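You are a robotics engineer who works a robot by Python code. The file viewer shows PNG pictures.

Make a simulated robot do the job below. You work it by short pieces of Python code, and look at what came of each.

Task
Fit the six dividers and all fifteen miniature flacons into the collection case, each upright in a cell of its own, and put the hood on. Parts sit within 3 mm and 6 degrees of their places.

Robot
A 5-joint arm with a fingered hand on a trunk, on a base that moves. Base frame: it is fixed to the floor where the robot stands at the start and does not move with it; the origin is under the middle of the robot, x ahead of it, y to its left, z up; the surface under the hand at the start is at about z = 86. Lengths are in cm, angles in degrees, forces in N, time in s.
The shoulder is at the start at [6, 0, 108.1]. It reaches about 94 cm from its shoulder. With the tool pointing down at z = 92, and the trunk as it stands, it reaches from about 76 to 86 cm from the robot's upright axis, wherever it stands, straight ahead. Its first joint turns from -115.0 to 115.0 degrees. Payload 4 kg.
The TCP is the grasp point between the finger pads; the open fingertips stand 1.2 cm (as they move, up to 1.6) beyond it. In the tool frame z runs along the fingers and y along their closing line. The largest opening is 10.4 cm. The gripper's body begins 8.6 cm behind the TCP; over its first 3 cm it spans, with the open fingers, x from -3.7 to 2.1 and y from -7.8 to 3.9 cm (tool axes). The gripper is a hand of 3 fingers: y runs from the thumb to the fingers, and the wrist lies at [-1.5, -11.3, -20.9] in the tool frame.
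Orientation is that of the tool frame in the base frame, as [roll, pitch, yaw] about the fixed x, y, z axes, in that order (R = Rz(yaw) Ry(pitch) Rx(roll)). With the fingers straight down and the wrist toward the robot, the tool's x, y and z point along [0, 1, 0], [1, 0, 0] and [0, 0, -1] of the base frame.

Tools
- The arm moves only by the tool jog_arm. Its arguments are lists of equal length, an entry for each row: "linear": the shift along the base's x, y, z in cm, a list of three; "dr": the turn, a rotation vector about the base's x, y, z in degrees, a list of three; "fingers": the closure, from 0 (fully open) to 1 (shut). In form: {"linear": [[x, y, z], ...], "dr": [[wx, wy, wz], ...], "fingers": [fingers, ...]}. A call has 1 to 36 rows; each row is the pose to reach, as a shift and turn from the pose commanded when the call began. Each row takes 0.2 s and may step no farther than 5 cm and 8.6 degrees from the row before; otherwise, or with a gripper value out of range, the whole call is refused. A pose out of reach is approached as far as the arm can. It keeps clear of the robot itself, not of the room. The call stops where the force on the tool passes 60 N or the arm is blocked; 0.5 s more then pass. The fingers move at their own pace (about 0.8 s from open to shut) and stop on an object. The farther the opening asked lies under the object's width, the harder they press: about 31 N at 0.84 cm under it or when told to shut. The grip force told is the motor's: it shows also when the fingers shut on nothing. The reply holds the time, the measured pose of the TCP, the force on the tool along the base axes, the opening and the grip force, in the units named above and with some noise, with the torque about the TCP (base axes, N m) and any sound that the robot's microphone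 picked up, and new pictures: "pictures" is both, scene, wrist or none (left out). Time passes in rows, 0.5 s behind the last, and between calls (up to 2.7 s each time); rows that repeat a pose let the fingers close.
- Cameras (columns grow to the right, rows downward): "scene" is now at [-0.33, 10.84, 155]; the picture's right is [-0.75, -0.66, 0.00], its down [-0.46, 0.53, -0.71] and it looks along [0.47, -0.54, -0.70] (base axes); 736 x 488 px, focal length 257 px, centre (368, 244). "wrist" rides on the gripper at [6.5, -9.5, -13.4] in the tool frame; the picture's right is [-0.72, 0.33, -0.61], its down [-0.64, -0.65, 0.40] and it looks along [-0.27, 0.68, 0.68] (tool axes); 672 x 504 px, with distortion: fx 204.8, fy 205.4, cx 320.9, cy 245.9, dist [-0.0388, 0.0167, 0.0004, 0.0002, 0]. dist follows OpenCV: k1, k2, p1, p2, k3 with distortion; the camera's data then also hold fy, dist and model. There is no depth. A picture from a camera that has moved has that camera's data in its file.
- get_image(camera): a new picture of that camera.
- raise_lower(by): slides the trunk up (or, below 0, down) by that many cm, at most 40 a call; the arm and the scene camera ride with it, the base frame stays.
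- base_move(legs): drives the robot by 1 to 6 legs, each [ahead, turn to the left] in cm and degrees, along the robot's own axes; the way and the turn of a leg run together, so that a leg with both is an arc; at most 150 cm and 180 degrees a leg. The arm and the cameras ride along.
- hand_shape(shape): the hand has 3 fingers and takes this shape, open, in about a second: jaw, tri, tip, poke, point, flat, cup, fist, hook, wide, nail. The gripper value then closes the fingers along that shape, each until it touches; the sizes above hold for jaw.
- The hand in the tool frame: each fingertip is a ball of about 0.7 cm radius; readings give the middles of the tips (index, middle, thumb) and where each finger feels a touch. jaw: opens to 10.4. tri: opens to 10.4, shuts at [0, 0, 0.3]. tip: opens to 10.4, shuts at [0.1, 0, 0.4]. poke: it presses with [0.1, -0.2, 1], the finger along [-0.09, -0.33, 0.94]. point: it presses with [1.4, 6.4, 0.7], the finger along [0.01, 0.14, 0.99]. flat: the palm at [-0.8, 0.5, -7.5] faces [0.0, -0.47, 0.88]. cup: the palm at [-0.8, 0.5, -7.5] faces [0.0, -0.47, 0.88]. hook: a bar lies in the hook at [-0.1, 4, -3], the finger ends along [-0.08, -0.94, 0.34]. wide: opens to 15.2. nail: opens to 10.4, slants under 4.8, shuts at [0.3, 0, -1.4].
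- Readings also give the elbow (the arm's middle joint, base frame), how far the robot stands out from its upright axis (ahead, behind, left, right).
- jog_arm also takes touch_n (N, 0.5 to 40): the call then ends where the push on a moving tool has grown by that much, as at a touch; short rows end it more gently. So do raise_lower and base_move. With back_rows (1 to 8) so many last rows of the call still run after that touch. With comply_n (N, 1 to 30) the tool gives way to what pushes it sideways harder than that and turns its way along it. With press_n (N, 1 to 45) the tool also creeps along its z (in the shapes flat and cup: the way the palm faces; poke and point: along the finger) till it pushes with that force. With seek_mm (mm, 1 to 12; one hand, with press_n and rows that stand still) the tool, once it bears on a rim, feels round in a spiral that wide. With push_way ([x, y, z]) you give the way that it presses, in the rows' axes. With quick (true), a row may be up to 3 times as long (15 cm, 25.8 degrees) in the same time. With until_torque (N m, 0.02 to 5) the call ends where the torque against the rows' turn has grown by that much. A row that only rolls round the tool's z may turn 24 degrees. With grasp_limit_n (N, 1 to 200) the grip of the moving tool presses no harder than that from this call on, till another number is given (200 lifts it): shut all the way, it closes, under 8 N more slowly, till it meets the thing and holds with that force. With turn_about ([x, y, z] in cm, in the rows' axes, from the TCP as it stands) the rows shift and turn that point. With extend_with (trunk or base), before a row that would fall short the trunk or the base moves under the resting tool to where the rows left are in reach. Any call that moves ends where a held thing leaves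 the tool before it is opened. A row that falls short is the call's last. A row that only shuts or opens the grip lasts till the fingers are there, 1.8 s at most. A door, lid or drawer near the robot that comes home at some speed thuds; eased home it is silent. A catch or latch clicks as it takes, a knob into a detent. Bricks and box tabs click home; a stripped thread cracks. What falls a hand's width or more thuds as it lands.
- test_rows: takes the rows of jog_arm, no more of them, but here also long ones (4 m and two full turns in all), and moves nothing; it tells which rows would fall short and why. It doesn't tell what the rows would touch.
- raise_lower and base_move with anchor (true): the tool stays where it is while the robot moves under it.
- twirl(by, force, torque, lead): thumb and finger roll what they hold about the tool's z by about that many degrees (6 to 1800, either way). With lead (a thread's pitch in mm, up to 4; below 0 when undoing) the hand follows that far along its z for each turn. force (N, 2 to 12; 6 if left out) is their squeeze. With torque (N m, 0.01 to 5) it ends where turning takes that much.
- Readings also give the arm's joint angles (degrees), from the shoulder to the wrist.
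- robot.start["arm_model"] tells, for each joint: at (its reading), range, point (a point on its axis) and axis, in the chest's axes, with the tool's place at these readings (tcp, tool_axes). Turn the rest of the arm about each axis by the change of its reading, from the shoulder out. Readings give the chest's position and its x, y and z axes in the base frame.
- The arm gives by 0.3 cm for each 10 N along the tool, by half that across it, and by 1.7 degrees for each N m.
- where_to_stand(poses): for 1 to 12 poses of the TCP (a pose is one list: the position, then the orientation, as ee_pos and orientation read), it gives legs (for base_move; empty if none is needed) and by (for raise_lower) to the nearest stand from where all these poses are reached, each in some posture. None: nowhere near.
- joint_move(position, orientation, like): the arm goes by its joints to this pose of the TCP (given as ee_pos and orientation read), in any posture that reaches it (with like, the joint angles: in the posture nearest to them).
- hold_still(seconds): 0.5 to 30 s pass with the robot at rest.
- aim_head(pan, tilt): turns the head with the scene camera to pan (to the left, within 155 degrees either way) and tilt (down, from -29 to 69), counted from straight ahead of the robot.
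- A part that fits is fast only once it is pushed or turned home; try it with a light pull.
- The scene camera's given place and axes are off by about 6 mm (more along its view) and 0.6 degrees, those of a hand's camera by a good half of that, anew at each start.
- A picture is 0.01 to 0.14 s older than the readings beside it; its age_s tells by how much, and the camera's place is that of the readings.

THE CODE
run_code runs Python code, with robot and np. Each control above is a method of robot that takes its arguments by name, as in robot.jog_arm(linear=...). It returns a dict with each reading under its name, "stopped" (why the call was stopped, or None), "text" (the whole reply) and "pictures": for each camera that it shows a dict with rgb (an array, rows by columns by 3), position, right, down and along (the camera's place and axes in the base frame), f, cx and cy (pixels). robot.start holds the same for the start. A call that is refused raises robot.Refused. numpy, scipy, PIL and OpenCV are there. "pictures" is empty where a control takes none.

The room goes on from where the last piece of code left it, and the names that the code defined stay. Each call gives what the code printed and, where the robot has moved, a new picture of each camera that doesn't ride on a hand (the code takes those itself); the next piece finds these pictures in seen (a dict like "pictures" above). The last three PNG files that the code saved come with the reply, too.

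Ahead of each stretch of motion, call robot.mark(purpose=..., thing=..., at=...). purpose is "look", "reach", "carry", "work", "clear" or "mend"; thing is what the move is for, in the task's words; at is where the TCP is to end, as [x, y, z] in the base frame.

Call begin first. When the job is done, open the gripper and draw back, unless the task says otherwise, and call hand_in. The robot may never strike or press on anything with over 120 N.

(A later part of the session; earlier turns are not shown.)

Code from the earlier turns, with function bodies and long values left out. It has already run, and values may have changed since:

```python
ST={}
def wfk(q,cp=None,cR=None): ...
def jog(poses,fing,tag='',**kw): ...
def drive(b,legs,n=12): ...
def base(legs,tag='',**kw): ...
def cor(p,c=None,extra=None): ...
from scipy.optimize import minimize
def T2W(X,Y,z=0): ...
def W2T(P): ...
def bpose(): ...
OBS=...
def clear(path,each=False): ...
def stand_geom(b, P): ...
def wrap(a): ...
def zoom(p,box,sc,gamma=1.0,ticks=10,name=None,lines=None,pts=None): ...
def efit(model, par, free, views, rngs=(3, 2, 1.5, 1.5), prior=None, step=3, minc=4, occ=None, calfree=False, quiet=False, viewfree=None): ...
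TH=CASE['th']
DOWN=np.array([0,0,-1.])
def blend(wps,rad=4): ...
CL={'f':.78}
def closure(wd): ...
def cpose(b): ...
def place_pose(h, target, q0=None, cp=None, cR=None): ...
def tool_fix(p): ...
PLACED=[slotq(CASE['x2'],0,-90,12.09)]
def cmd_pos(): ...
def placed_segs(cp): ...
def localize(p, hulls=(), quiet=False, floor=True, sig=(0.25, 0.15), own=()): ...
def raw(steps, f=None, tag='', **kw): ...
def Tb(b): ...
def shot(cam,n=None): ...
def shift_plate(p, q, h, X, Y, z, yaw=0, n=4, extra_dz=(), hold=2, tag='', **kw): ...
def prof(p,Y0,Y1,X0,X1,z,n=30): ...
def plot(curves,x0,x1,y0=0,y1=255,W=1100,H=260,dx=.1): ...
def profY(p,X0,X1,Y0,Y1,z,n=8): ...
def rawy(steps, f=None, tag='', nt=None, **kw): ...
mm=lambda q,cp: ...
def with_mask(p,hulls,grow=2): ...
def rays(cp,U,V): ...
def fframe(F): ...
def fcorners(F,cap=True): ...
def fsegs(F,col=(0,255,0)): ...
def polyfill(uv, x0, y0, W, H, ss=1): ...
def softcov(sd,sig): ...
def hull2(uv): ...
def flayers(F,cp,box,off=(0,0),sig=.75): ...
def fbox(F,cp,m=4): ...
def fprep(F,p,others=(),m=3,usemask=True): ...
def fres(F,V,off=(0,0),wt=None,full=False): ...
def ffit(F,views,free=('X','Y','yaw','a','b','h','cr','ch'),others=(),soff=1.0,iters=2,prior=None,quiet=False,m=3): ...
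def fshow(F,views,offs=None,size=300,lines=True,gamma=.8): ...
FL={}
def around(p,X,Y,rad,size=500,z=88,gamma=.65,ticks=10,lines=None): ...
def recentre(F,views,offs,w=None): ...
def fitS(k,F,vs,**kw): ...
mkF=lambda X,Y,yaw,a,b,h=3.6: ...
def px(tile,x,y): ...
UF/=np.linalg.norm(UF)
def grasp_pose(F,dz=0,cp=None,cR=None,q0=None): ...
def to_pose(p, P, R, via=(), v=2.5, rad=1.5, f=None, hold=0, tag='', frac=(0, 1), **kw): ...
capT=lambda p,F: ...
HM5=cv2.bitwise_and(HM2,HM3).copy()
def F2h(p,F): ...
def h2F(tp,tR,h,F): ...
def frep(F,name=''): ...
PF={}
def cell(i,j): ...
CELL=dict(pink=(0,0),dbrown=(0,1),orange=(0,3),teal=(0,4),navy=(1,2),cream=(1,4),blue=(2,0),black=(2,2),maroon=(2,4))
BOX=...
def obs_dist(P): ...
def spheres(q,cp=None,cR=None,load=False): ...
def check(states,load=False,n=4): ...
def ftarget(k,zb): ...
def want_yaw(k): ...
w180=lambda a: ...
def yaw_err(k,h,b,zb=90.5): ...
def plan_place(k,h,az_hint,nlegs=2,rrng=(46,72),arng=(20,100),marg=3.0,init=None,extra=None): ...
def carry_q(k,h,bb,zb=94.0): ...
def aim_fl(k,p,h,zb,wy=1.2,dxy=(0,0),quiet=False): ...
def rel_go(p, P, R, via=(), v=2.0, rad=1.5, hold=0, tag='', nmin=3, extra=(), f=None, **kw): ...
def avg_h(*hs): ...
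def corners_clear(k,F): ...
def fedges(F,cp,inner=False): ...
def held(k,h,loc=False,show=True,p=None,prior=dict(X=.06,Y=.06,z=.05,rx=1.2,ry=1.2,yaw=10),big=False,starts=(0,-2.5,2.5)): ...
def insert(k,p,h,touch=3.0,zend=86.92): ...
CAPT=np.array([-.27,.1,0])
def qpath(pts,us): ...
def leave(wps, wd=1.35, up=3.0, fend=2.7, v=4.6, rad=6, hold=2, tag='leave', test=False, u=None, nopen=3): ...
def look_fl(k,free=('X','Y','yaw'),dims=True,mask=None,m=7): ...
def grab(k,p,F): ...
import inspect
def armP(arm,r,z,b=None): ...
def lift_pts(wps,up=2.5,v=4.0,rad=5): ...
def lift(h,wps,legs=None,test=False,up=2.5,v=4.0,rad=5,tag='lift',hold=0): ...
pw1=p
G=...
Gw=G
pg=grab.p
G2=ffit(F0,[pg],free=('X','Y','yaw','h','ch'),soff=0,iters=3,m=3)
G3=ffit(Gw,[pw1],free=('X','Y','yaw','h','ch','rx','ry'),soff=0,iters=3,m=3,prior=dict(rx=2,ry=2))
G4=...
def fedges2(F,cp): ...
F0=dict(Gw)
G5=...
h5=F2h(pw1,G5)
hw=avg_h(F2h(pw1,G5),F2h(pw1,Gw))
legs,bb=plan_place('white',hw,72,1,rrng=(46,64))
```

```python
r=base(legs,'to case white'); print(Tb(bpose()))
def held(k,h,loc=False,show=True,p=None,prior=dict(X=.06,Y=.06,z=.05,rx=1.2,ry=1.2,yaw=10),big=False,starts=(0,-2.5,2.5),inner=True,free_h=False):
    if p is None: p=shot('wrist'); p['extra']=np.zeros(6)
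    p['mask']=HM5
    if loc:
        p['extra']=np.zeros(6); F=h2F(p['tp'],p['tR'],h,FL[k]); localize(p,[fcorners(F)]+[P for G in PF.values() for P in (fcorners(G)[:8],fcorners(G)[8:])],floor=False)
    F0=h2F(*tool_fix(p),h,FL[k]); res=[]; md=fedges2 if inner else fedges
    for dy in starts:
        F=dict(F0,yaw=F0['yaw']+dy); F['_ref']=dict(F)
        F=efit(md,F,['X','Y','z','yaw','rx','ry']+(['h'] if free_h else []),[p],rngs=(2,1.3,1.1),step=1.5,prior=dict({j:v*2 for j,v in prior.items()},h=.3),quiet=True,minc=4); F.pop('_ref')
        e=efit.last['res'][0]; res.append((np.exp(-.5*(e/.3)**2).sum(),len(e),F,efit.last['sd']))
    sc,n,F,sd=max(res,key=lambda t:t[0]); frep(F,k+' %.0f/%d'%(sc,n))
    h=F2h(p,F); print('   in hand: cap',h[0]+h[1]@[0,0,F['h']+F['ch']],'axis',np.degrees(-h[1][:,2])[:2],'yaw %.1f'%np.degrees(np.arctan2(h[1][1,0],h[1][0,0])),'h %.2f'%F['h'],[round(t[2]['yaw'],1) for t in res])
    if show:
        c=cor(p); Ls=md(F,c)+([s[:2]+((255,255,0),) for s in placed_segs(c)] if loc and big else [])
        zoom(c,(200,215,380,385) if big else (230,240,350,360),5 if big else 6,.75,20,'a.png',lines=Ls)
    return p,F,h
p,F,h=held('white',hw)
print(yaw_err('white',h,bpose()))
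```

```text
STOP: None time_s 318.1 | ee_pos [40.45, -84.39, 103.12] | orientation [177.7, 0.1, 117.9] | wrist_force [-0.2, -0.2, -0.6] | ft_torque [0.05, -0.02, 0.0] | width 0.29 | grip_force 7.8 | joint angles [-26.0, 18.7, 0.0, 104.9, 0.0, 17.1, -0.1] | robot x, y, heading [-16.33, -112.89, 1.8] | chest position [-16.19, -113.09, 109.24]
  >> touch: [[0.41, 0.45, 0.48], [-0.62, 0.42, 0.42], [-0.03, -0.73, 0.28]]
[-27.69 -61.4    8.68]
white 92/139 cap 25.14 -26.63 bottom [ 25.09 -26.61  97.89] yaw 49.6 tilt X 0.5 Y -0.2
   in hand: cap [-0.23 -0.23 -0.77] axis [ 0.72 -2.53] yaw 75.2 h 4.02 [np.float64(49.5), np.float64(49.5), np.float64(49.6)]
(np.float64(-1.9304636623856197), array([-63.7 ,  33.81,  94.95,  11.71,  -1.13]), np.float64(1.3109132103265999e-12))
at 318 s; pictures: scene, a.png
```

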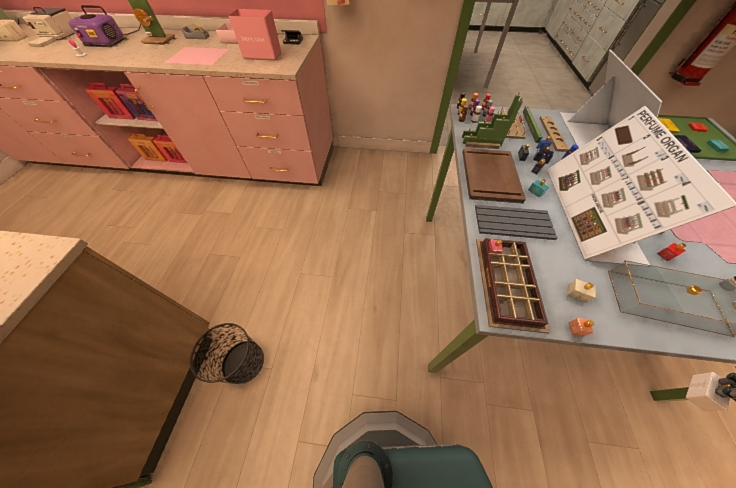

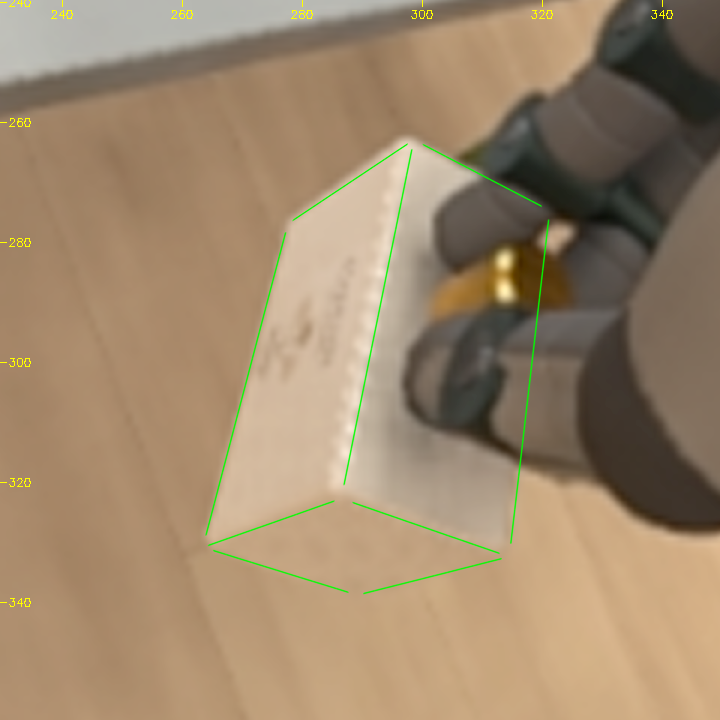

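```python
hs=[h]
for i in range(3):
    p,F,h=held('white',hw,show=(i==2)); hs.append(h); print(p.get('age_s'))
```

```text
white 92/138 cap 25.14 -26.63 bottom [ 25.1  -26.61  97.89] yaw 49.6 tilt X 0.5 Y -0.3
   in hand: cap [-0.23 -0.23 -0.77] axis [ 0.73 -2.5 ] yaw 75.1 h 4.02 [np.float64(49.6), np.float64(49.5), np.float64(49.6)]
0.125
white 93/137 cap 25.14 -26.64 bottom [ 25.1  -26.61  97.89] yaw 49.7 tilt X 0.4 Y -0.3
   in hand: cap [-0.23 -0.23 -0.77] axis [ 0.74 -2.44] yaw 75.1 h 4.02 [np.float64(49.6), np.float64(49.5), np.float64(49.7)]
0.125
white 93/137 cap 25.14 -26.63 bottom [ 25.1  -26.61  97.89] yaw 49.7 tilt X 0.5 Y -0.3
   in hand: cap [-0.23 -0.23 -0.77] axis [ 0.73 -2.5 ] yaw 75.1 h 4.02 [np.float64(49.5), np.float64(49.4), np.float64(49.7)]
0.125
at 318 s; pictures: a.png
```

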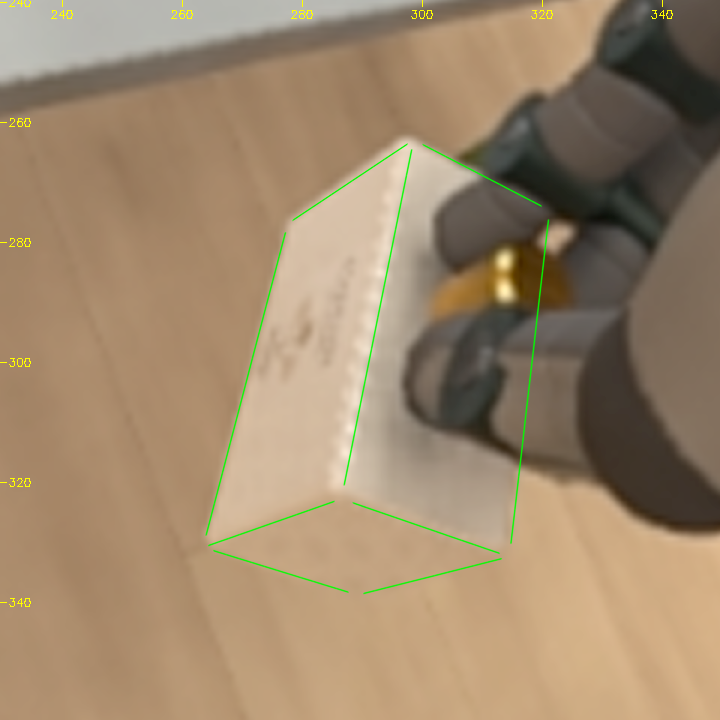

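```python
hw=avg_h(*hs)
def over(k,h,zb=91.2,zc=97.0,v=4.0,test=False,rad=5,hold=1,via=None):
    P,R,q,yw,e=place_pose(h,ftarget(k,zb),[np.clip(-stand_geom(bpose(),ftarget(k,zb))[2],-110,110),35,90,15,0])
    top=P+[0,0,zc-zb]; wps=(via or [])+[top,P]; p0=ST['p'].copy()
    B_=blend([p0]+wps,rad); s_=np.r_[0,np.cumsum(np.linalg.norm(np.diff(B_,axis=0),axis=1))]; L=s_[-1]; ss=[0]; vel=0
    while ss[-1]<L-1e-6:
        rem=L-ss[-1]; vel=min(v,vel+.9,max(.4,np.sqrt(2*.55*rem)-.3)); ss.append(min(L,ss[-1]+vel))
    ss=np.array(ss[1:]); pts=np.stack([np.interp(ss,s_,B_[:,j]) for j in range(3)],1)
    u0=ST['R'].T@DOWN; u=h[1]@DOWN; Q=qpath(pts,[u0+min(1,1.5*t)*(u-u0) for t in ss/L])
    sv=BOX.pop('case'); print('rows',len(Q),check([(q,None) for q in Q],True)); BOX['case']=sv
    if test: print(W2T(pts).round(1)); return
    po=[(P_,wfk(q)[1]) for P_,q in zip(pts,Q)]; po+=[po[-1]]*hold
    return jog(po,[CL['f']]*len(po),'over '+k)
over('white',hw,test=True)
```

```text
rows 17 [('orange', 5.7), ('cream', 10.6), ('hood', 12.8), ('sheetA', 24.8)]
[[ 24.5 -25.6 103.1]
 [ 23.2 -24.3 103.1]
 [ 21.2 -22.5 103. ]
 [ 18.6 -20.  102.9]
 [ 15.7 -17.2 102.8]
 [ 12.8 -14.5 102.7]
 [  9.9 -11.7 102.6]
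 [  7.   -9.  102.5]
 [  4.1  -6.2 102.4]
 [  1.4  -3.7 102.3]
 [ -0.9  -1.5 102.2]
 [ -2.7   0.2 101.2]
 [ -3.6   1.   99.5]
 [ -3.7   1.1  98. ]
 [ -3.7   1.1  96.9]
 [ -3.7   1.1  96.4]
 [ -3.7   1.1  96.4]]
at 318 s; pictures: none, as the robot has not moved
```

```python
r=over('white',hw)
p,F,h=held('white',hw,loc=True,big=True); corners_clear('white',F); print(want_yaw('white'),cell(0,2))
```

```text
rows 17 [('orange', 5.7), ('cream', 10.6), ('hood', 12.8), ('sheetA', 24.8)]
STOP: None time_s 322.1 | ee_pos [15.2, -53.92, 96.31] | orientation [177.5, 0.9, 156.5] | wrist_force [-0.2, 0.6, -1.1] | ft_torque [0.01, 0.02, 0.01] | width 0.22 | grip_force 7.7 | joint angles [-63.6, 33.3, 0.0, 94.6, 0.0, 12.7, -1.4] | robot x, y, heading [-16.32, -112.89, 1.7] | chest position [-16.2, -113.08, 109.24]
  >> touch: [[0.37, 0.49, 0.45], [-0.59, 0.45, 0.41], [-0.04, -0.72, 0.41]]
  >> joints allow a turn about the tool's z of: [0.0, 0.0]
loc: shift [-0.04  0.18  0.02] rot [ 0.05 -0.03 -0.05] score 279 [(79, 0.2), (95, 0.08), (0, 0), (165, 0.16)]
white 103/155 cap -3.53 0.95 bottom [-3.44  0.88 91.16] yaw 88.6 tilt X -0.9 Y 0.8
   in hand: cap [-0.19 -0.18 -0.82] axis [-0.1  -2.95] yaw 74.7 h 4.02 [np.float64(88.6), np.float64(88.6), np.float64(88.6)]
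   room -X 0.23 +X 0.00 -Y 0.20 +Y 0.10
90.0 (np.float64(-3.55884417116775), np.float64(0.8296551030957744), np.float64(3.2083863106470925), np.float64(6.018486621440115))
at 322 s; pictures: scene, a.png
```

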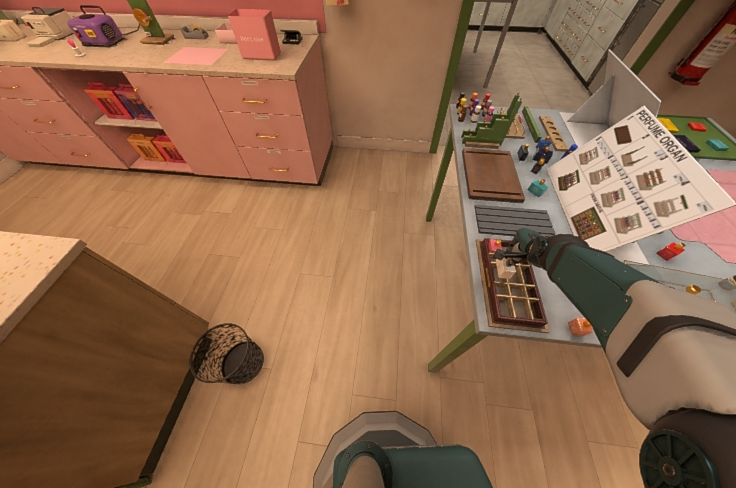

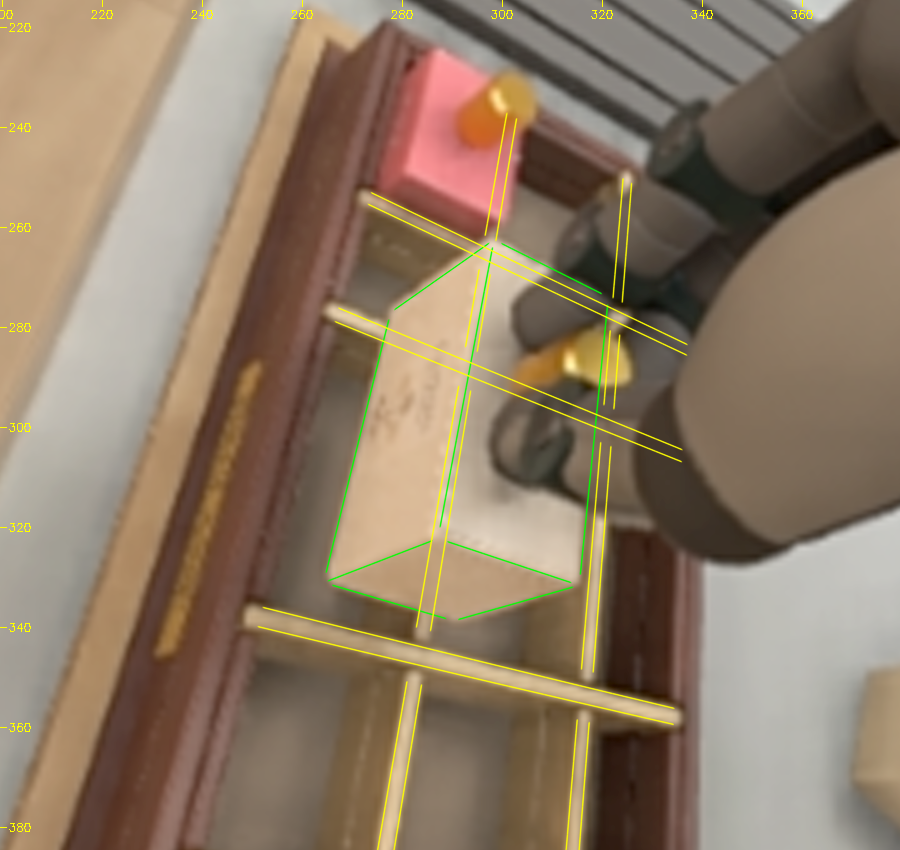

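```python
def insert(k,p,h,touch=3.0,zend=86.75,v=.4,dxy=(0,0)):
    P,R=aim_fl(k,p,h,89.85,dxy=dxy); dz=89.85-zend
    ex=[(0,0,-z) for z in (0.25,0.6,1.05,1.5,1.95,2.35,2.7,dz-.15,dz)]
    z0=ST['p'][2]; r=rel_go(p,P,R,v=v,nmin=2,extra=ex,tag='insert '+k,touch_n=touch)
    print('   went',ST['p'][2]-z0,'of',P[2]-dz-p['tp'][2]); return r
hw=avg_h(h,h,hw)
r=insert('white',p,hw)
p2,F2,h2=held('white',hw,loc=True,big=True,inner=False); corners_clear('white',F2)
```

```text
aim [-3.75  0.96 94.94] [-63.8  34.1  95.8  10.3  -2.3] left: yaw -0.7 tilt [-1.3  0.4]
STOP: stopped in row 9: the force on the tool changed by as much as was asked; the commanded pose now lies on the row's line, as far along as the tool got time_s 324.4 | ee_pos [14.8, -53.87, 94.49] | orientation [177.3, 1.1, 157.2] | wrist_force [-0.1, -1.5, 0.0] | ft_torque [-0.02, -0.01, -0.01] | width 0.26 | grip_force 8.0 | joint angles [-63.9, 34.7, 0.0, 95.5, 0.0, 10.1, -1.9] | robot x, y, heading [-16.32, -112.89, 1.7] | chest position [-16.2, -113.09, 109.24]
  >> touch: [[0.39, 0.43, 0.32], [-0.76, 0.36, 0.27], [-0.04, -0.75, 0.33]]
  >> joints allow a turn about the tool's z of: [0.0, 0.0]
  >> stopped in row 9: the force on the tool changed by as much as was asked; the commanded pose now lies on the row's line, as far along as the tool got
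   went -1.8200000000000074 of -4.396950269256621
loc: shift [-0.2   0.04 -0.03] rot [-0.02  0.04 -0.04] score 241 [(54, 0.07), (72, 0.06), (0, 0), (167, 0.19)]
white 62/88 cap -3.90 0.86 bottom [-3.73  0.92 89.45] yaw 91.1 tilt X -2.0 Y -0.6
   in hand: cap [-0.14 -0.28 -0.85] axis [-0.46 -1.52] yaw 72.9 h 4.02 [np.float64(91.1), np.float64(91.1), np.float64(91.1)]
   room -X -0.04 +X 0.30 -Y 0.25 +Y 0.07
at 324 s; pictures: scene, a.png
```

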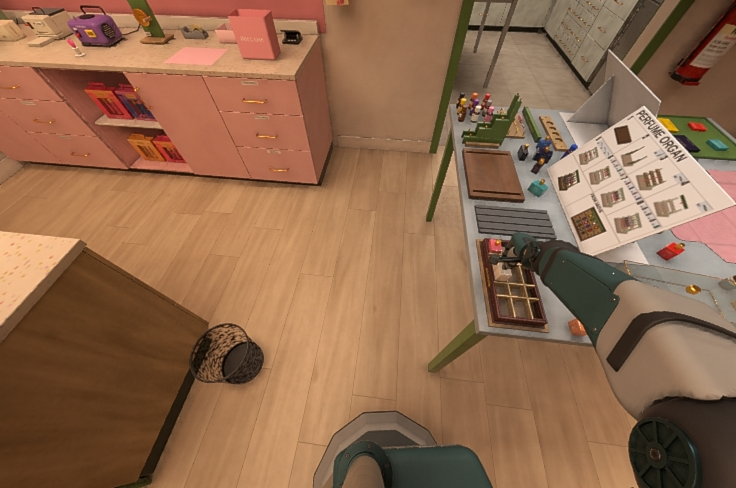

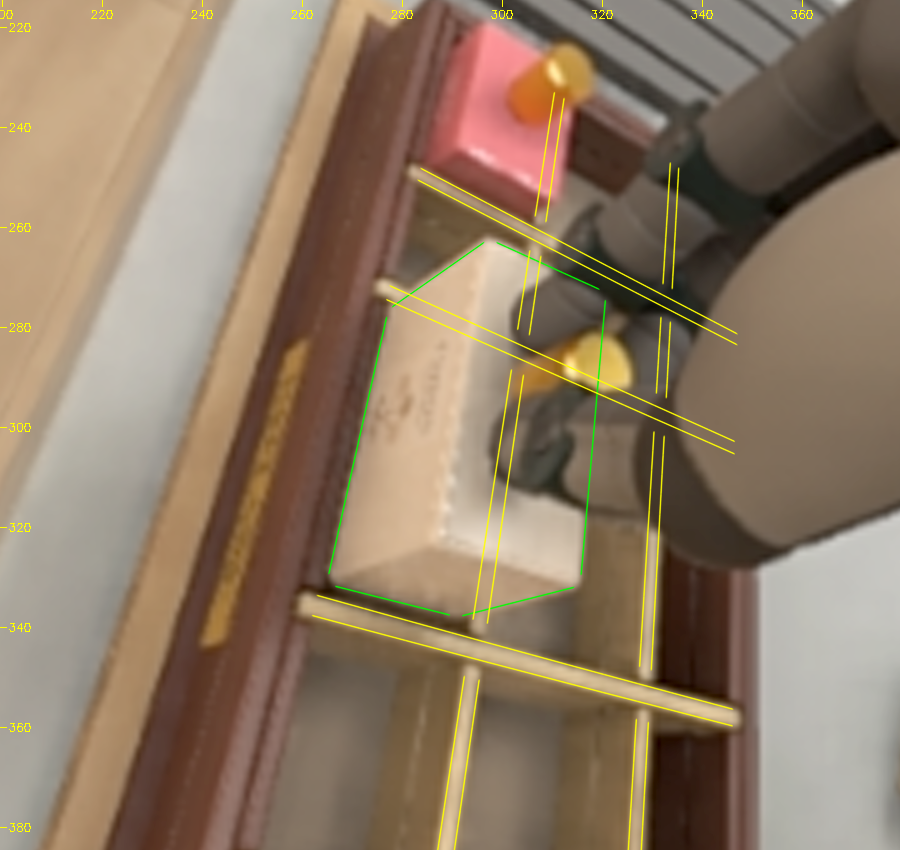

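```python
print(W2T(ST['p']),W2T(CL['p']) if 'p' in CL else CL.keys())
```

```text
[-3.94  1.08 94.49] dict_keys(['f'])
at 324 s; pictures: none, as the robot has not moved
```

```python
print('cmd',W2T(cmd_pos()),'meas',W2T(ST['p']))
robot.mark(purpose='carry',thing='white flacon',at=(ftarget('white',86.9)+[0,0,5.2]).round(1).tolist())
d=W2T(ST['p'])-W2T(cmd_pos()); 
r=raw([(0.05,-0.02,d[2]+.3),(.17+d[0],-.09+d[1],d[2]+.45),(.17+d[0],-.09+d[1],d[2]+.45)],tag='ease')
p,F,h=held('white',hw,loc=True,big=True); corners_clear('white',F); print('cmd',W2T(cmd_pos()),'meas',W2T(ST['p']),'pic',W2T(p['tp']))
```

```text
cmd [-3.87  1.1  94.65] meas [-3.94  1.08 94.49]
STOP: None time_s 325.0 | ee_pos [14.98, -53.92, 94.77] | orientation [177.3, 1.1, 157.2] | wrist_force [-0.1, 0.5, -0.9] | ft_torque [0.0, 0.01, 0.04] | width 0.26 | grip_force 8.3 | joint angles [-63.8, 34.4, 0.0, 95.5, 0.0, 10.3, -1.9] | robot x, y, heading [-16.32, -112.89, 1.7] | chest position [-16.2, -113.09, 109.24]
  >> touch: [[0.41, 0.41, 0.54], [-0.6, 0.42, 0.4], [-0.04, -0.73, 0.3]]
  >> joints allow a turn about the tool's z of: [0.0, 0.0]
loc: shift [-0.15  0.13 -0.03] rot [ 0.03 -0.04 -0.03] score 229 [(54, 0.19), (70, 0.11), (0, 0), (168, 0.19)]
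white 111/155 cap -3.85 0.88 bottom [-3.77  0.89 89.62] yaw 89.1 tilt X -0.9 Y -0.0
   in hand: cap [-0.19 -0.21 -0.83] axis [ 0.4  -2.36] yaw 74.9 h 4.02 [np.float64(89.1), np.float64(89.1), np.float64(89.1)]
   room -X -0.07 +X 0.35 -Y 0.22 +Y 0.11
cmd [-3.77  0.96 94.89] meas [-3.76  1.05 94.77] pic [-3.82  1.04 94.74]
at 325 s; pictures: scene, a.png
```

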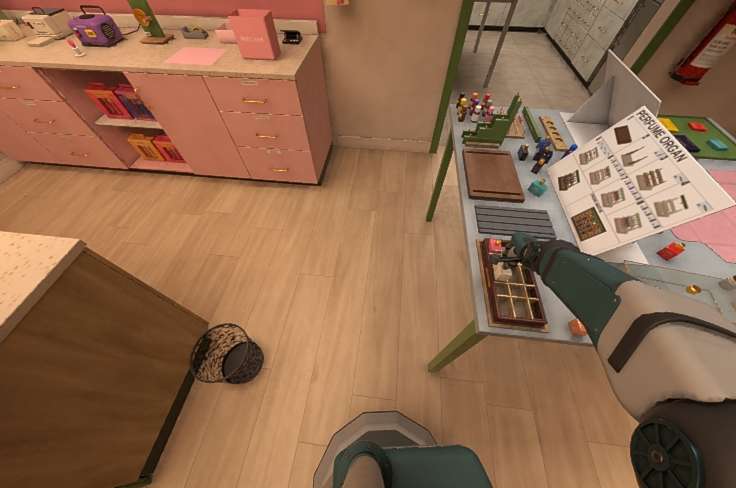

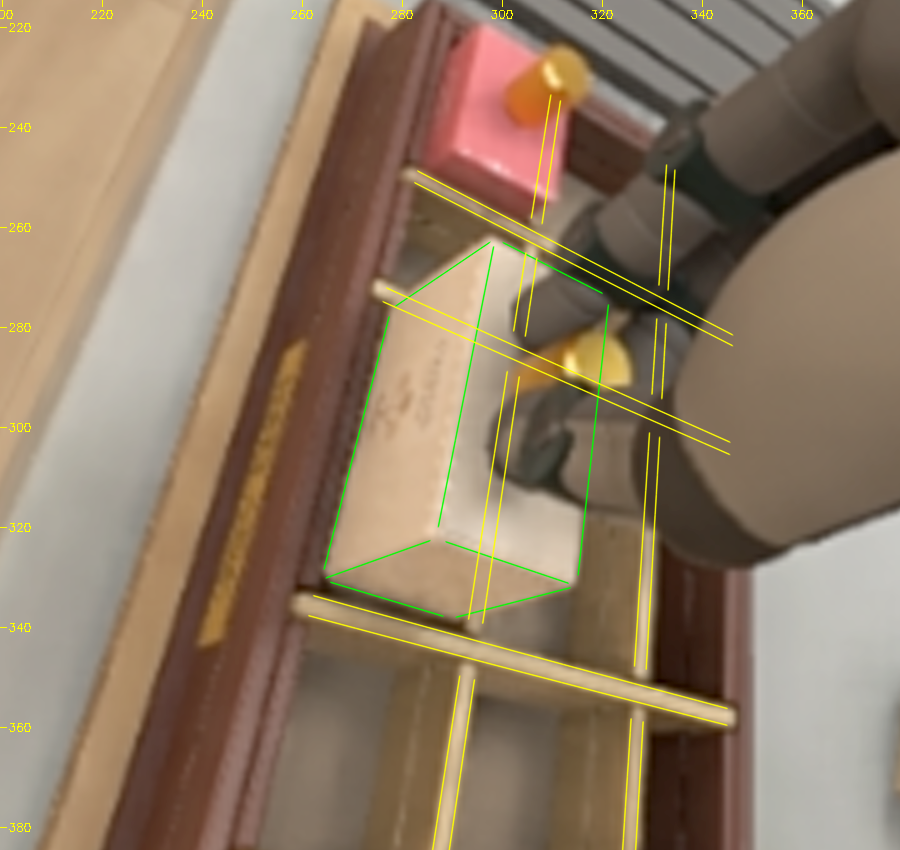

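```python
r=raw([(.22,-.05,.05),(.22,-.05,.05)],tag='centre')
p,F,h=held('white',hw,loc=True,big=True); corners_clear('white',F); print('cmd',W2T(cmd_pos()),'meas',W2T(ST['p']),'pic',W2T(p['tp']))
```

```text
STOP: None time_s 325.5 | ee_pos [15.12, -53.89, 94.94] | orientation [177.3, 1.2, 157.0] | wrist_force [0.5, -0.4, -1.4] | ft_torque [-0.01, 0.01, -0.02] | width 0.26 | grip_force 8.5 | joint angles [-63.7, 34.3, 0.0, 95.4, 0.0, 10.5, -2.0] | robot x, y, heading [-16.32, -112.89, 1.7] | chest position [-16.2, -113.09, 109.24]
  >> touch: [[0.41, 0.47, 0.43], [-0.59, 0.42, 0.37], [-0.05, -0.75, 0.31]]
  >> joints allow a turn about the tool's z of: [0.0, 0.0]
loc: shift [-0.25  0.07 -0.08] rot [ 0.02  0.01 -0.04] score 257 [(61, 0.18), (89, 0.09), (0, 0), (164, 0.19)]
white 110/155 cap -3.69 0.82 bottom [-3.62  0.84 89.7 ] yaw 89.1 tilt X -0.8 Y -0.2
   in hand: cap [-0.2  -0.21 -0.82] axis [ 0.57 -2.33] yaw 74.8 h 4.02 [np.float64(89.1), np.float64(89.1), np.float64(89.1)]
   room -X 0.08 +X 0.20 -Y 0.17 +Y 0.16
cmd [-3.55  0.91 94.94] meas [-3.62  1.09 94.94] pic [-3.57  1.04 94.89]
at 326 s; pictures: scene, a.png
```

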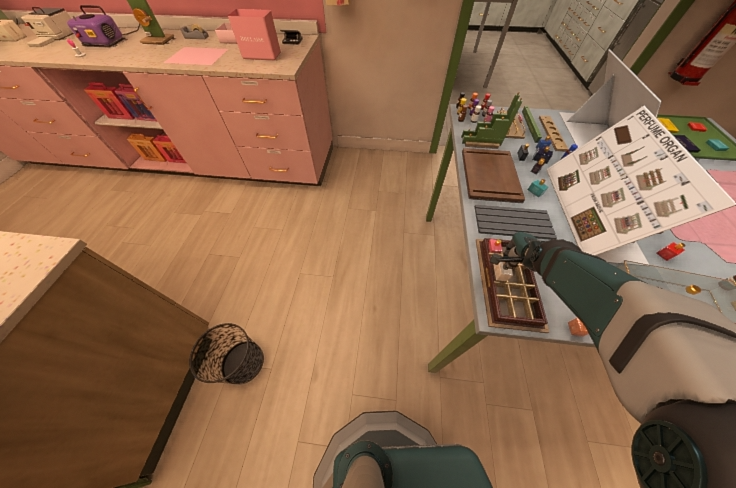

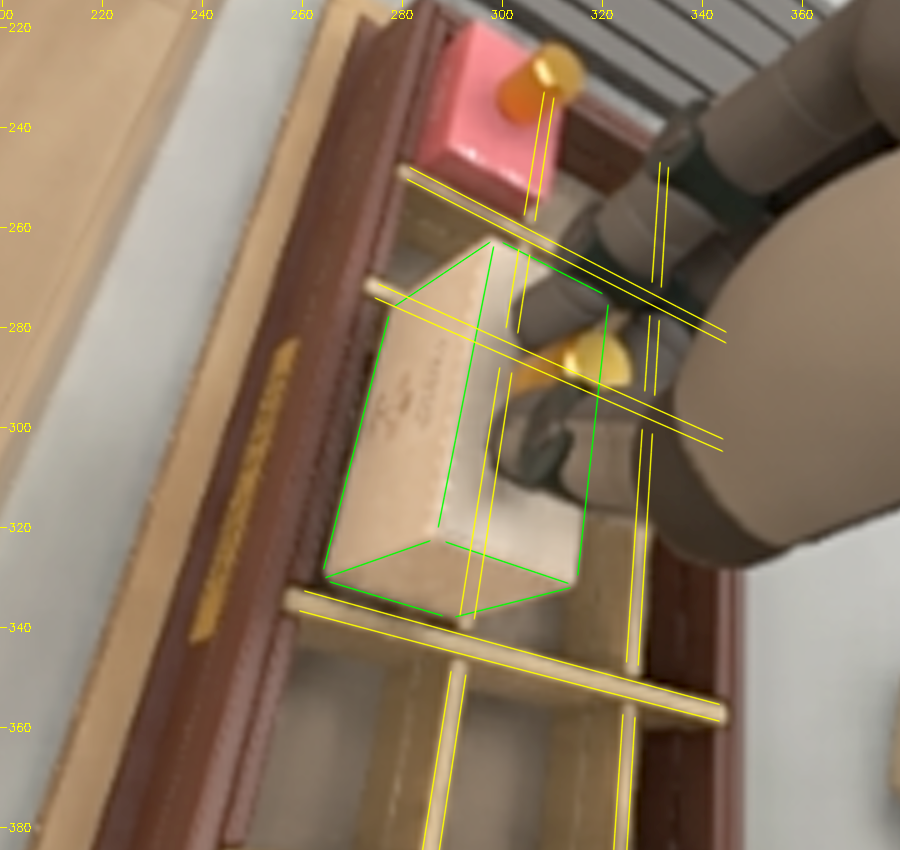

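```python
def down(k,F,touch=3.5,zend=86.75):
    X,Y,wx,wy=cell(*CELL[k]); o,R=fframe(F); c=W2T(o+R@[0,0,.8]); dx,dy=X-c[0],Y-c[1]; z=W2T(o)[2]; dz=z-zend
    zs=np.interp(np.linspace(0,1,9)[1:],[0,.125,.25,.75,.875,1],[0,max(.1,z-89.7),max(.45,z-89.3),dz-.55,dz-.2,dz])
    z0=ST['p'][2]; r=raw([(dx,dy,-t) for t in zs],tag='insert '+k,touch_n=touch)
    print('   shift %.2f %.2f went %.2f of %.2f'%(dx,dy,ST['p'][2]-z0,-dz)); return r
r=down('white',F)
p2,F2,h2=held('white',h,loc=True,big=True,inner=True); corners_clear('white',F2)
```

```text
STOP: stopped in row 4: the force on the tool changed by as much as was asked; the commanded pose now lies on the row's line, as far along as the tool got time_s 326.8 | ee_pos [15.32, -53.85, 94.5] | orientation [177.3, 1.3, 156.9] | wrist_force [-1.2, -0.9, 0.1] | ft_torque [0.0, 0.0, 0.01] | width 0.25 | grip_force 7.6 | joint angles [-63.5, 34.8, 0.0, 95.3, 0.0, 10.1, -2.2] | robot x, y, heading [-16.32, -112.89, 1.7] | chest position [-16.21, -113.09, 109.24]
  >> touch: [[0.36, 0.42, 0.48], [-0.62, 0.51, 0.24], [-0.04, -0.76, 0.36]]
  >> joints allow a turn about the tool's z of: [0.0, 0.0]
  >> stopped in row 4: the force on the tool changed by as much as was asked; the commanded pose now lies on the row's line, as far along as the tool got
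   shift 0.08 -0.00 went -0.44 of -2.95
loc: shift [-0.22  0.05 -0.08] rot [0.04 0.   0.04] score 240 [(56, 0.11), (85, 0.09), (0, 0), (165, 0.24)]
white 111/155 cap -3.42 0.84 bottom [-3.51  0.93 89.44] yaw 89.8 tilt X 1.1 Y -1.0
   in hand: cap [-0.23 -0.22 -0.84] axis [ 2.78 -1.99] yaw 74.0 h 4.02 [np.float64(89.8), np.float64(89.8), np.float64(89.8)]
   room -X 0.22 +X 0.12 -Y 0.28 +Y 0.08
at 327 s; pictures: scene, a.png
```

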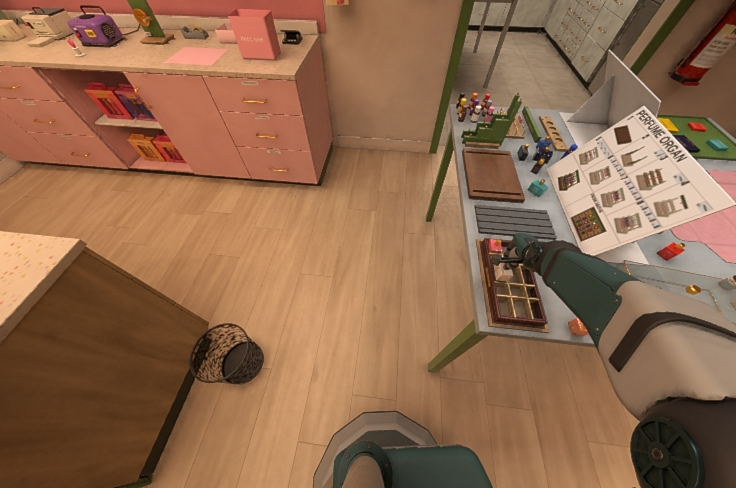

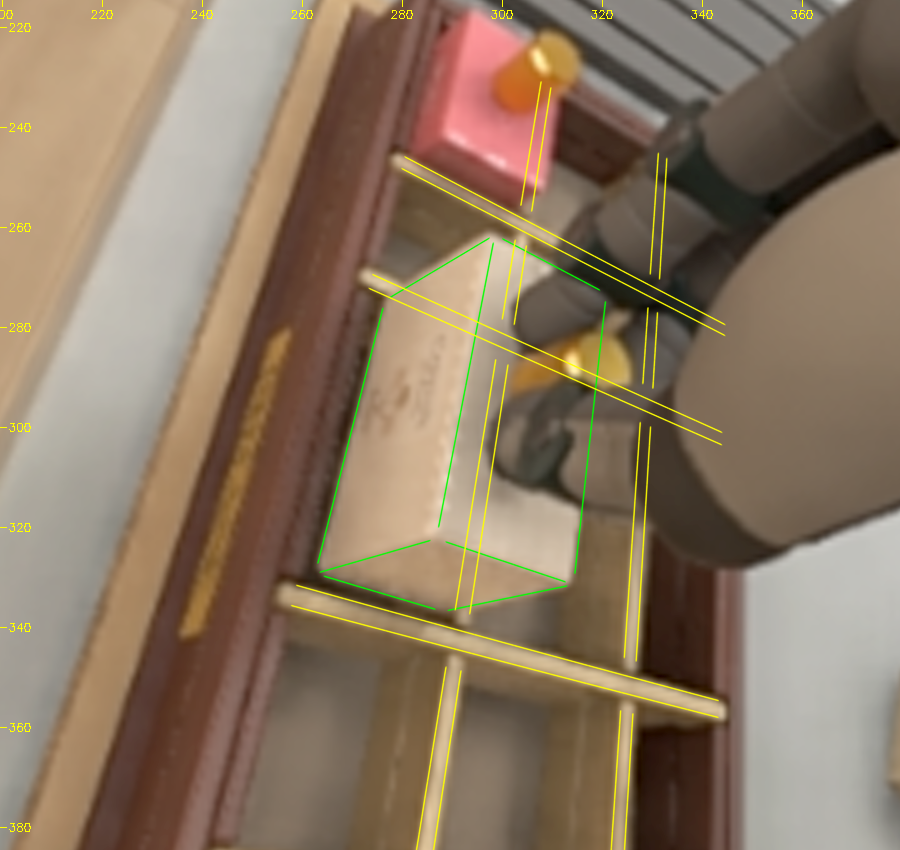

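```python
c=cor(p2); X,Y,wx,wy=cell(0,2)
rim=[T2W(X+sx*wx/2,Y+sy*wy/2,89.58) for sx,sy in((-1,-1),(1,-1),(1,1),(-1,1))]
zoom(c,(250,255,310,345),10,.75,10,'a.png')
zoom(c,(250,255,310,345),10,.75,10,'b.png',lines=[(rim[i],rim[(i+1)%4],(255,255,0)) for i in range(4)]+fedges(F2,c))
print(PLACED); print(W2T(c['position']))
```

```text
[{'x': np.float64(16.81528424187509), 'y': np.float64(-55.19488344078253), 'z': np.float64(89.5817646163839), 'yaw': np.float64(-96.81011354484917), 'pit': 0, 'lean': 0, 'Lh': 12.09, 'H': 2.5, 'ear': 0.44}, {'x': np.float64(21.144715372404914), 'y': np.float64(-55.711911938076206), 'z': np.float64(89.5817646163839), 'yaw': np.float64(83.18988645515083), 'pit': 0, 'lean': 0, 'Lh': 12.09, 'H': 2.5, 'ear': 0.44}, {'x': np.float64(19.013068712958056), 'y': np.float64(-51.41996303662419), 'z': np.float64(89.5817646163839), 'yaw': np.float64(-6.810113544849174), 'pit': 0, 'lean': 0, 'Lh': 5.52, 'H': 2.5, 'ear': 0.44}, {'x': np.float64(18.30873143511258), 'y': np.float64(-57.739516906484795), 'z': np.float64(89.5817646163839), 'yaw': np.float64(-6.810113544849174), 'pit': 0, 'lean': 0, 'Lh': 5.52, 'H': 2.5, 'ear': 0.44}, {'x': np.float64(17.83755589036826), 'y': np.float64(-61.68499009033858), 'z': np.float64(89.5817646163839), 'yaw': np.float64(-6.810113544849174), 'pit': 0, 'lean': 0, 'Lh': 5.52, 'H': 2.5, 'ear': 0.44}, {'x': np.float64(19.44119197347334), 'y': np.float64(-48.25665486978978), 'z': np.float64(89.5817646163839), 'yaw': np.float64(-6.810113544849174), 'pit': 0, 'lean': 0, 'Lh': 5.52, 'H': 2.5, 'ear': 0.44}]
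[-13.02  -6.72 107.76]
at 327 s; pictures: a.png, b.png
```

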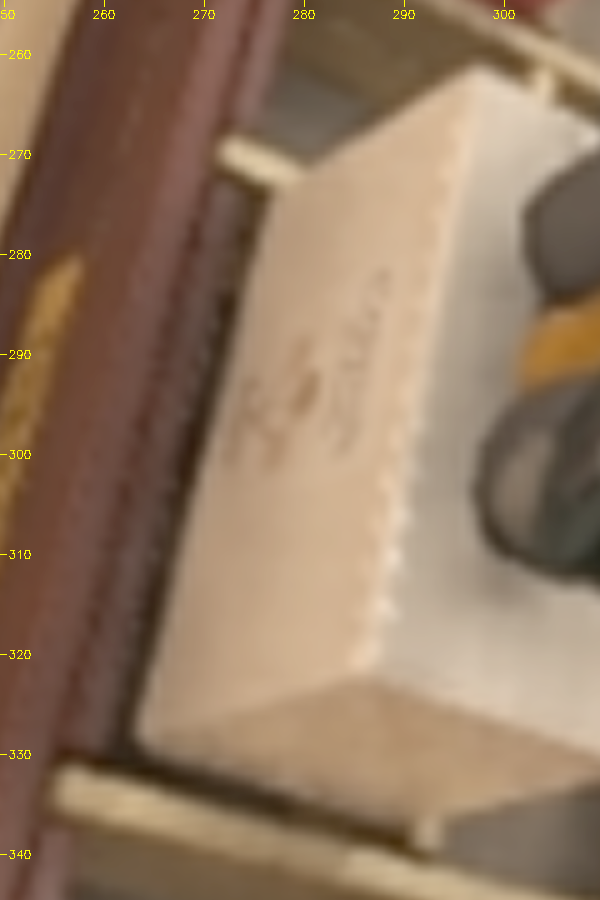

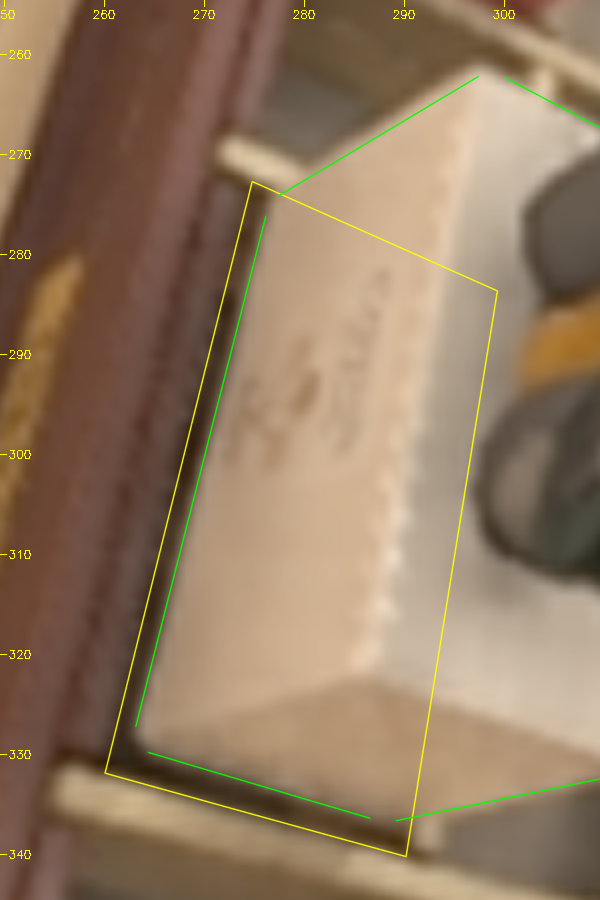

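```python
print('cmd',W2T(cmd_pos()),'meas',W2T(ST['p']))
z0=ST['p'][2]; dz=89.5-86.75
r=raw([(-.03,-.1,.15),(-.06,-.19,.15),(-.06,-.19,0),(-.06,-.19,-.3)]+[(-.06,-.19,-t) for t in (.75,1.25,1.75,2.2,2.55,dz,dz+.1)],tag='insert white',touch_n=3.5)
print(ST['p'][2]-z0)
p2,F2,h2=held('white',h,loc=True,big=True,inner=True); corners_clear('white',F2)
```

```text
cmd [-3.46  0.9  94.57] meas [-3.43  1.16 94.5 ]
STOP: stopped in row 11: the force on the tool changed by as much as was asked; the commanded pose now lies on the row's line, as far along as the tool got time_s 329.6 | ee_pos [15.14, -54.13, 92.16] | orientation [177.3, 1.2, 157.0] | wrist_force [0.2, -0.4, 1.1] | ft_torque [0.01, 0.03, 0.03] | width 0.28 | grip_force 8.0 | joint angles [-63.6, 36.8, 0.0, 96.5, 0.0, 6.9, -2.1] | robot x, y, heading [-16.32, -112.89, 1.7] | chest position [-16.21, -113.1, 109.24]
  >> touch: [[0.41, 0.34, 0.56], [-0.54, 0.35, 0.39], [0.02, -0.7, 0.3]]
  >> joints allow a turn about the tool's z of: [0.0, 0.0]
  >> stopped in row 11: the force on the tool changed by as much as was asked; the commanded pose now lies on the row's line, as far along as the tool got
-2.3400000000000034
loc: shift [-0.1   0.02 -0.04] rot [ 0.06 -0.04 -0.07] score 214 [(53, 0.16), (57, 0.08), (0, 0), (167, 0.26)]
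white 86/128 cap -3.59 0.66 bottom [-3.62  0.79 86.98] yaw 90.3 tilt X 0.3 Y -1.5
   in hand: cap [-0.26 -0.2  -0.82] axis [ 2.14 -1.41] yaw 73.6 h 4.02 [np.float64(90.2), np.float64(90.0), np.float64(90.3)]
   room -X 0.11 +X 0.23 -Y 0.14 +Y 0.22
at 330 s; pictures: scene, a.png
```

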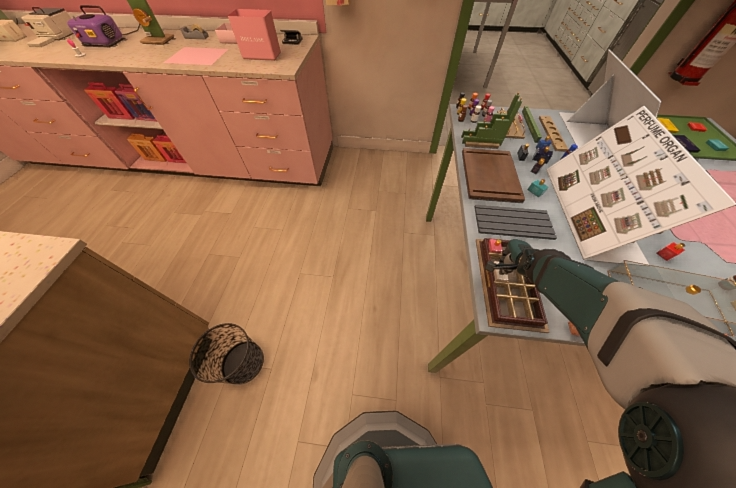

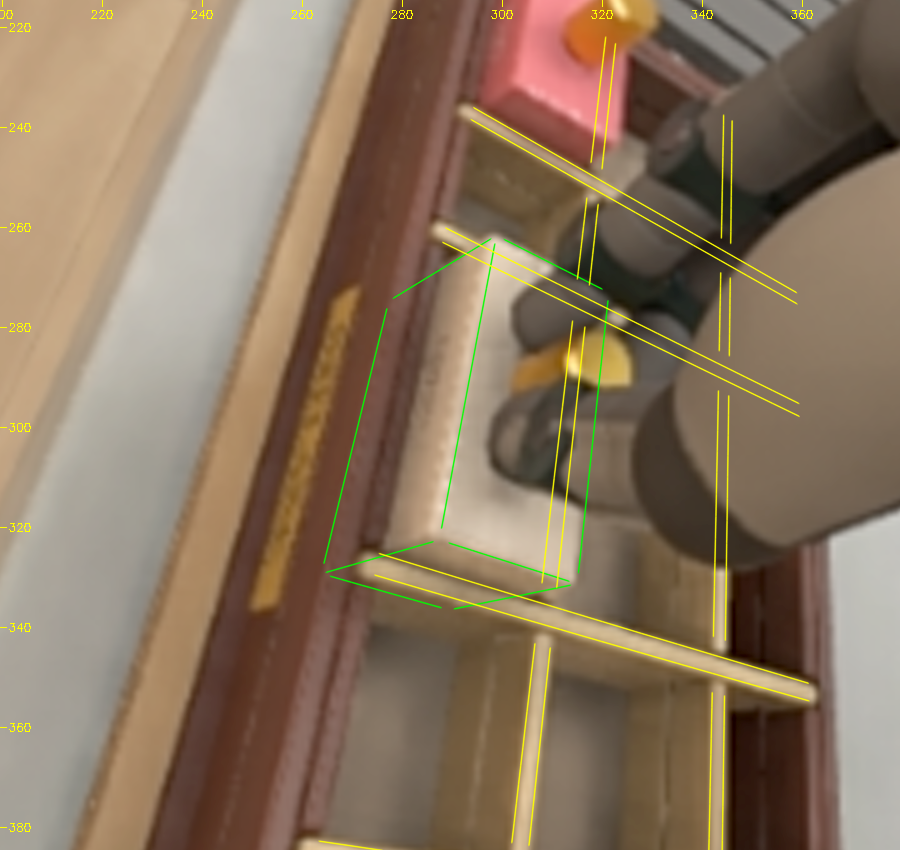

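```python
PF['white']=dict(FL['white'],X=F2['X']-.02,Y=.79,z=86.95,yaw=90,rx=0,ry=0)
print({k:(round(v['X'],1),round(v['Y'],1),round(v['yaw'],1),round(v['a'],2),round(v['b'],2),want_yaw(k),np.round(cell(*CELL[k]),2).tolist()) for k,v in FL.items()})
print(OBS)
```

```text
{'pink': (12.1, 1.8, 27.0, np.float64(4.04), np.float64(2.89), 90.0, [-3.56, 9.55, 3.21, 4.36]), 'cream': (np.float64(18.7), np.float64(-1.6), np.float64(-20.9), np.float64(4.91), np.float64(3.7), 90.0, [0.4, -9.11, 4.02, 5.23]), 'orange': (np.float64(14.9), np.float64(-12.2), np.float64(-2.0), np.float64(2.89), np.float64(3.31), 0.0, [-3.56, -4.34, 3.21, 3.63]), 'teal': (np.float64(17.1), np.float64(39.0), np.float64(-49.5), np.float64(4.91), np.float64(2.89), 90.0, [-3.56, -9.11, 3.21, 5.23]), 'dbrown': (np.float64(19.9), np.float64(50.9), np.float64(-40.1), np.float64(2.53), np.float64(2.89), 90.0, [-3.56, 5.6, 3.21, 2.85]), 'black': (np.float64(16.4), np.float64(59.8), np.float64(85.2), np.float64(5.7), np.float64(2.1), 90.0, [3.95, 0.83, 2.42, 6.02]), 'navy': (np.float64(24.0), np.float64(58.9), np.float64(-21.4), np.float64(5.7), np.float64(3.7), 90.0, [0.4, 0.83, 4.02, 6.02]), 'blue': (np.float64(26.3), np.float64(66.5), np.float64(7.0), np.float64(4.04), np.float64(2.1), 90.0, [3.95, 9.55, 2.42, 4.36]), 'maroon': (np.float64(8.1), np.float64(78.8), np.float64(94.6), np.float64(4.91), np.float64(2.1), 90.0, [3.95, -9.11, 2.42, 5.23]), 'red': (np.float64(50.1), np.float64(14.8), np.float64(36.0), np.float64(3.7), np.float64(3.31), 0.0, [0.4, -4.34, 4.02, 3.63]), 'white': (np.float64(69.7), np.float64(6.9), np.float64(68.7), np.float64(5.65), np.float64(2.84), 90.0, [-3.56, 0.83, 3.21, 6.02]), 'yellow': (np.float64(61.9), np.float64(-1.6), np.float64(-2.6), np.float64(4.04), np.float64(3.7), 90.0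, [0.4, 9.55, 4.02, 4.36]), 'lpink': (np.float64(75.4), np.float64(-1.1), np.float64(-42.1), np.float64(3.31), np.float64(2.1), 90.0, [3.95, -4.34, 2.42, 3.63]), 'brown': (np.float64(63.5), np.float64(-9.0), np.float64(-34.1), np.float64(2.1), np.float64(2.53), 0.0, [3.95, 5.6, 2.42, 2.85]), 'tan': (np.float64(72.3), np.float64(-10.6), np.float64(-29.2), np.float64(3.7), np.float64(2.53), 0.0, [0.4, 5.6, 4.02, 2.85])}
[('legR', 12.5, -65, 2.9), ('legL', 25.5, 39, 2.9), ('legRR', 126, -79, 3), ('basket', -93, -66, 14), ('foot', -2, -198, 30), ('cab', -75, 90, 20)]
at 330 s; pictures: none, as the robot has not moved
```

```python
def dlt(k): return w180(want_yaw(k)-FL[k]['yaw'])
def seqcost(x,seq,b0,full=False):
    # seq: (k,delta,pickmove,placemove,azrange)
    b=np.array(b0); i=0; c=0; out=[]
    for k,d,m1,m2,azr in seq:
        st=[]
        for mv,P in ((m1,T2W(FL[k]['X'],FL[k]['Y'],90)),(m2,ftarget(k,90))):
            lg=x[i:i+2*mv].reshape(-1,2); i+=2*mv
            if mv:
                pa=drive(b,lg,6); b=pa[-1]; c+=np.sqrt(lg[:,0]**2+4).sum()*.02+np.sqrt(lg[:,1]**2+4).sum()*.012
                c+=sum(1*max(0,(4 if j!='basket' else 6)-v)**2 for j,v in clear(pa).items())
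            a,rr,aa=stand_geom(b,P); c+=.3*(max(0,46-rr)**2+max(0,rr-(75 if P[0]>25 else 72))**2)+.05*(max(0,-30-aa)**2+max(0,aa-100)**2); st.append((a-TH,rr,aa,lg,Tb(b)))
        c+=.5*wrap(st[1][0]-st[0][0]-d)**2+.2*(max(0,azr[0]-st[0][0])**2+max(0,st[0][0]-azr[1])**2); out.append((k,st))
    return out if full else c
def seqopt(seq,inits,b0=None,maxiter=150):
    b0=bpose() if b0 is None else b0; best=None
    for x0 in inits:
        o=minimize(seqcost,np.array(x0,float).ravel()+1e-3,args=(seq,b0),method='BFGS',options=dict(maxiter=maxiter))
        if best is None or o.fun<best.fun: best=o
    print('cost',best.fun)
    for k,st in seqcost(best.x,seq,b0,True):
        for nm,s in zip(('pick','place'),st): print(k,nm,'az %.0f r %.0f arm %.0f'%s[:3],s[3].round(1).tolist(),s[4].round(0))
    return best.x.reshape(-1,2)
import time; t0=time.time()
print({k:round(dlt(k)) for k in FL if k not in PF})
seq=[('brown',dlt('brown'),1,1,(0,140)),('tan',dlt('tan'),1,1,(0,140)),('yellow',dlt('yellow')%180,1,1,(0,140)),('red',dlt('red'),0,1,(72,140))]
x=seqopt(seq,[[30,5,-25,0,35,0,-35,0,25,0,45,0,-70,0],[40,-9,-28,0,40,0,-35,0,25,0,45,0,-70,0]]); print(time.time()-t0)
```

```text
{'cream': -69, 'orange': 2, 'teal': -41, 'dbrown': -50, 'black': 5, 'navy': -69, 'blue': 83, 'maroon': -5, 'red': -36, 'yellow': -87, 'lpink': -48, 'brown': 34, 'tan': 29}
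cost 8.06553760141844
brown pick az 69 r 47 arm 66 [[70.2, -5.3]] [ 42. -54.   3.]
brown place az 103 r 63 arm 100 [[-28.2, -0.1]] [ 14. -56.   3.]
tan pick az 62 r 53 arm 71 [[28.7, -12.1]] [ 43. -57.  -9.]
tan place az 91 r 56 arm 100 [[-46.2, -0.3]] [ -3. -50.  -9.]
yellow pick az 42 r 75 arm 59 [[4.1, -7.8]] [  1. -51. -17.]
yellow place az 134 r 72 arm 101 [[47.5, 49.8]] [ 46. -45.  33.]
red pick az 90 r 56 arm 57 [] [ 46. -45.  33.]
red place az 54 r 65 arm 72 [[-92.7, -50.9]] [-43. -56. -18.]
40.093353271484375
at 330 s; pictures: none, as the robot has not moved
```

```python
seq=[('brown',dlt('brown'),1,1,(0,140))]
x=seqopt(seq,[[30,5,-25,0]])
legs=x[:1].round(2).tolist(); bb=drive(bpose(),legs,10)[-1]
def prepose(k,bb,dz=9):
    P,R,q,e=grasp_pose(FL[k],dz,*cpose(bb)); print('at the stand',W2T(P).round(1),q.round(1),round(e,2)); return q,wfk(q)[0]
q,Pp=prepose('brown',bb); print(W2T(Pp))
leave([Pp],test=True)
print(check([(q,x_) for x_ in drive(bpose(),legs,14)]))
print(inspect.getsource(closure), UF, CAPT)
```

```text
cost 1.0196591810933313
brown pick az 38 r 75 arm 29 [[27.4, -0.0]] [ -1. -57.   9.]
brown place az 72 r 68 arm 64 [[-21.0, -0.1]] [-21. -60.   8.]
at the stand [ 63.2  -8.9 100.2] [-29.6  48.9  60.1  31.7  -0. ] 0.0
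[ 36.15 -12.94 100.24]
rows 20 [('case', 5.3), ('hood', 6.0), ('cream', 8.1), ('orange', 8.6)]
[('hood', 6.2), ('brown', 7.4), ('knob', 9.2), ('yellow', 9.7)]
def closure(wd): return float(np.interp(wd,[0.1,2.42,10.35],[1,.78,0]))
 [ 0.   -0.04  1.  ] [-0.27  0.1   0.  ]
at 330 s; pictures: scene
```

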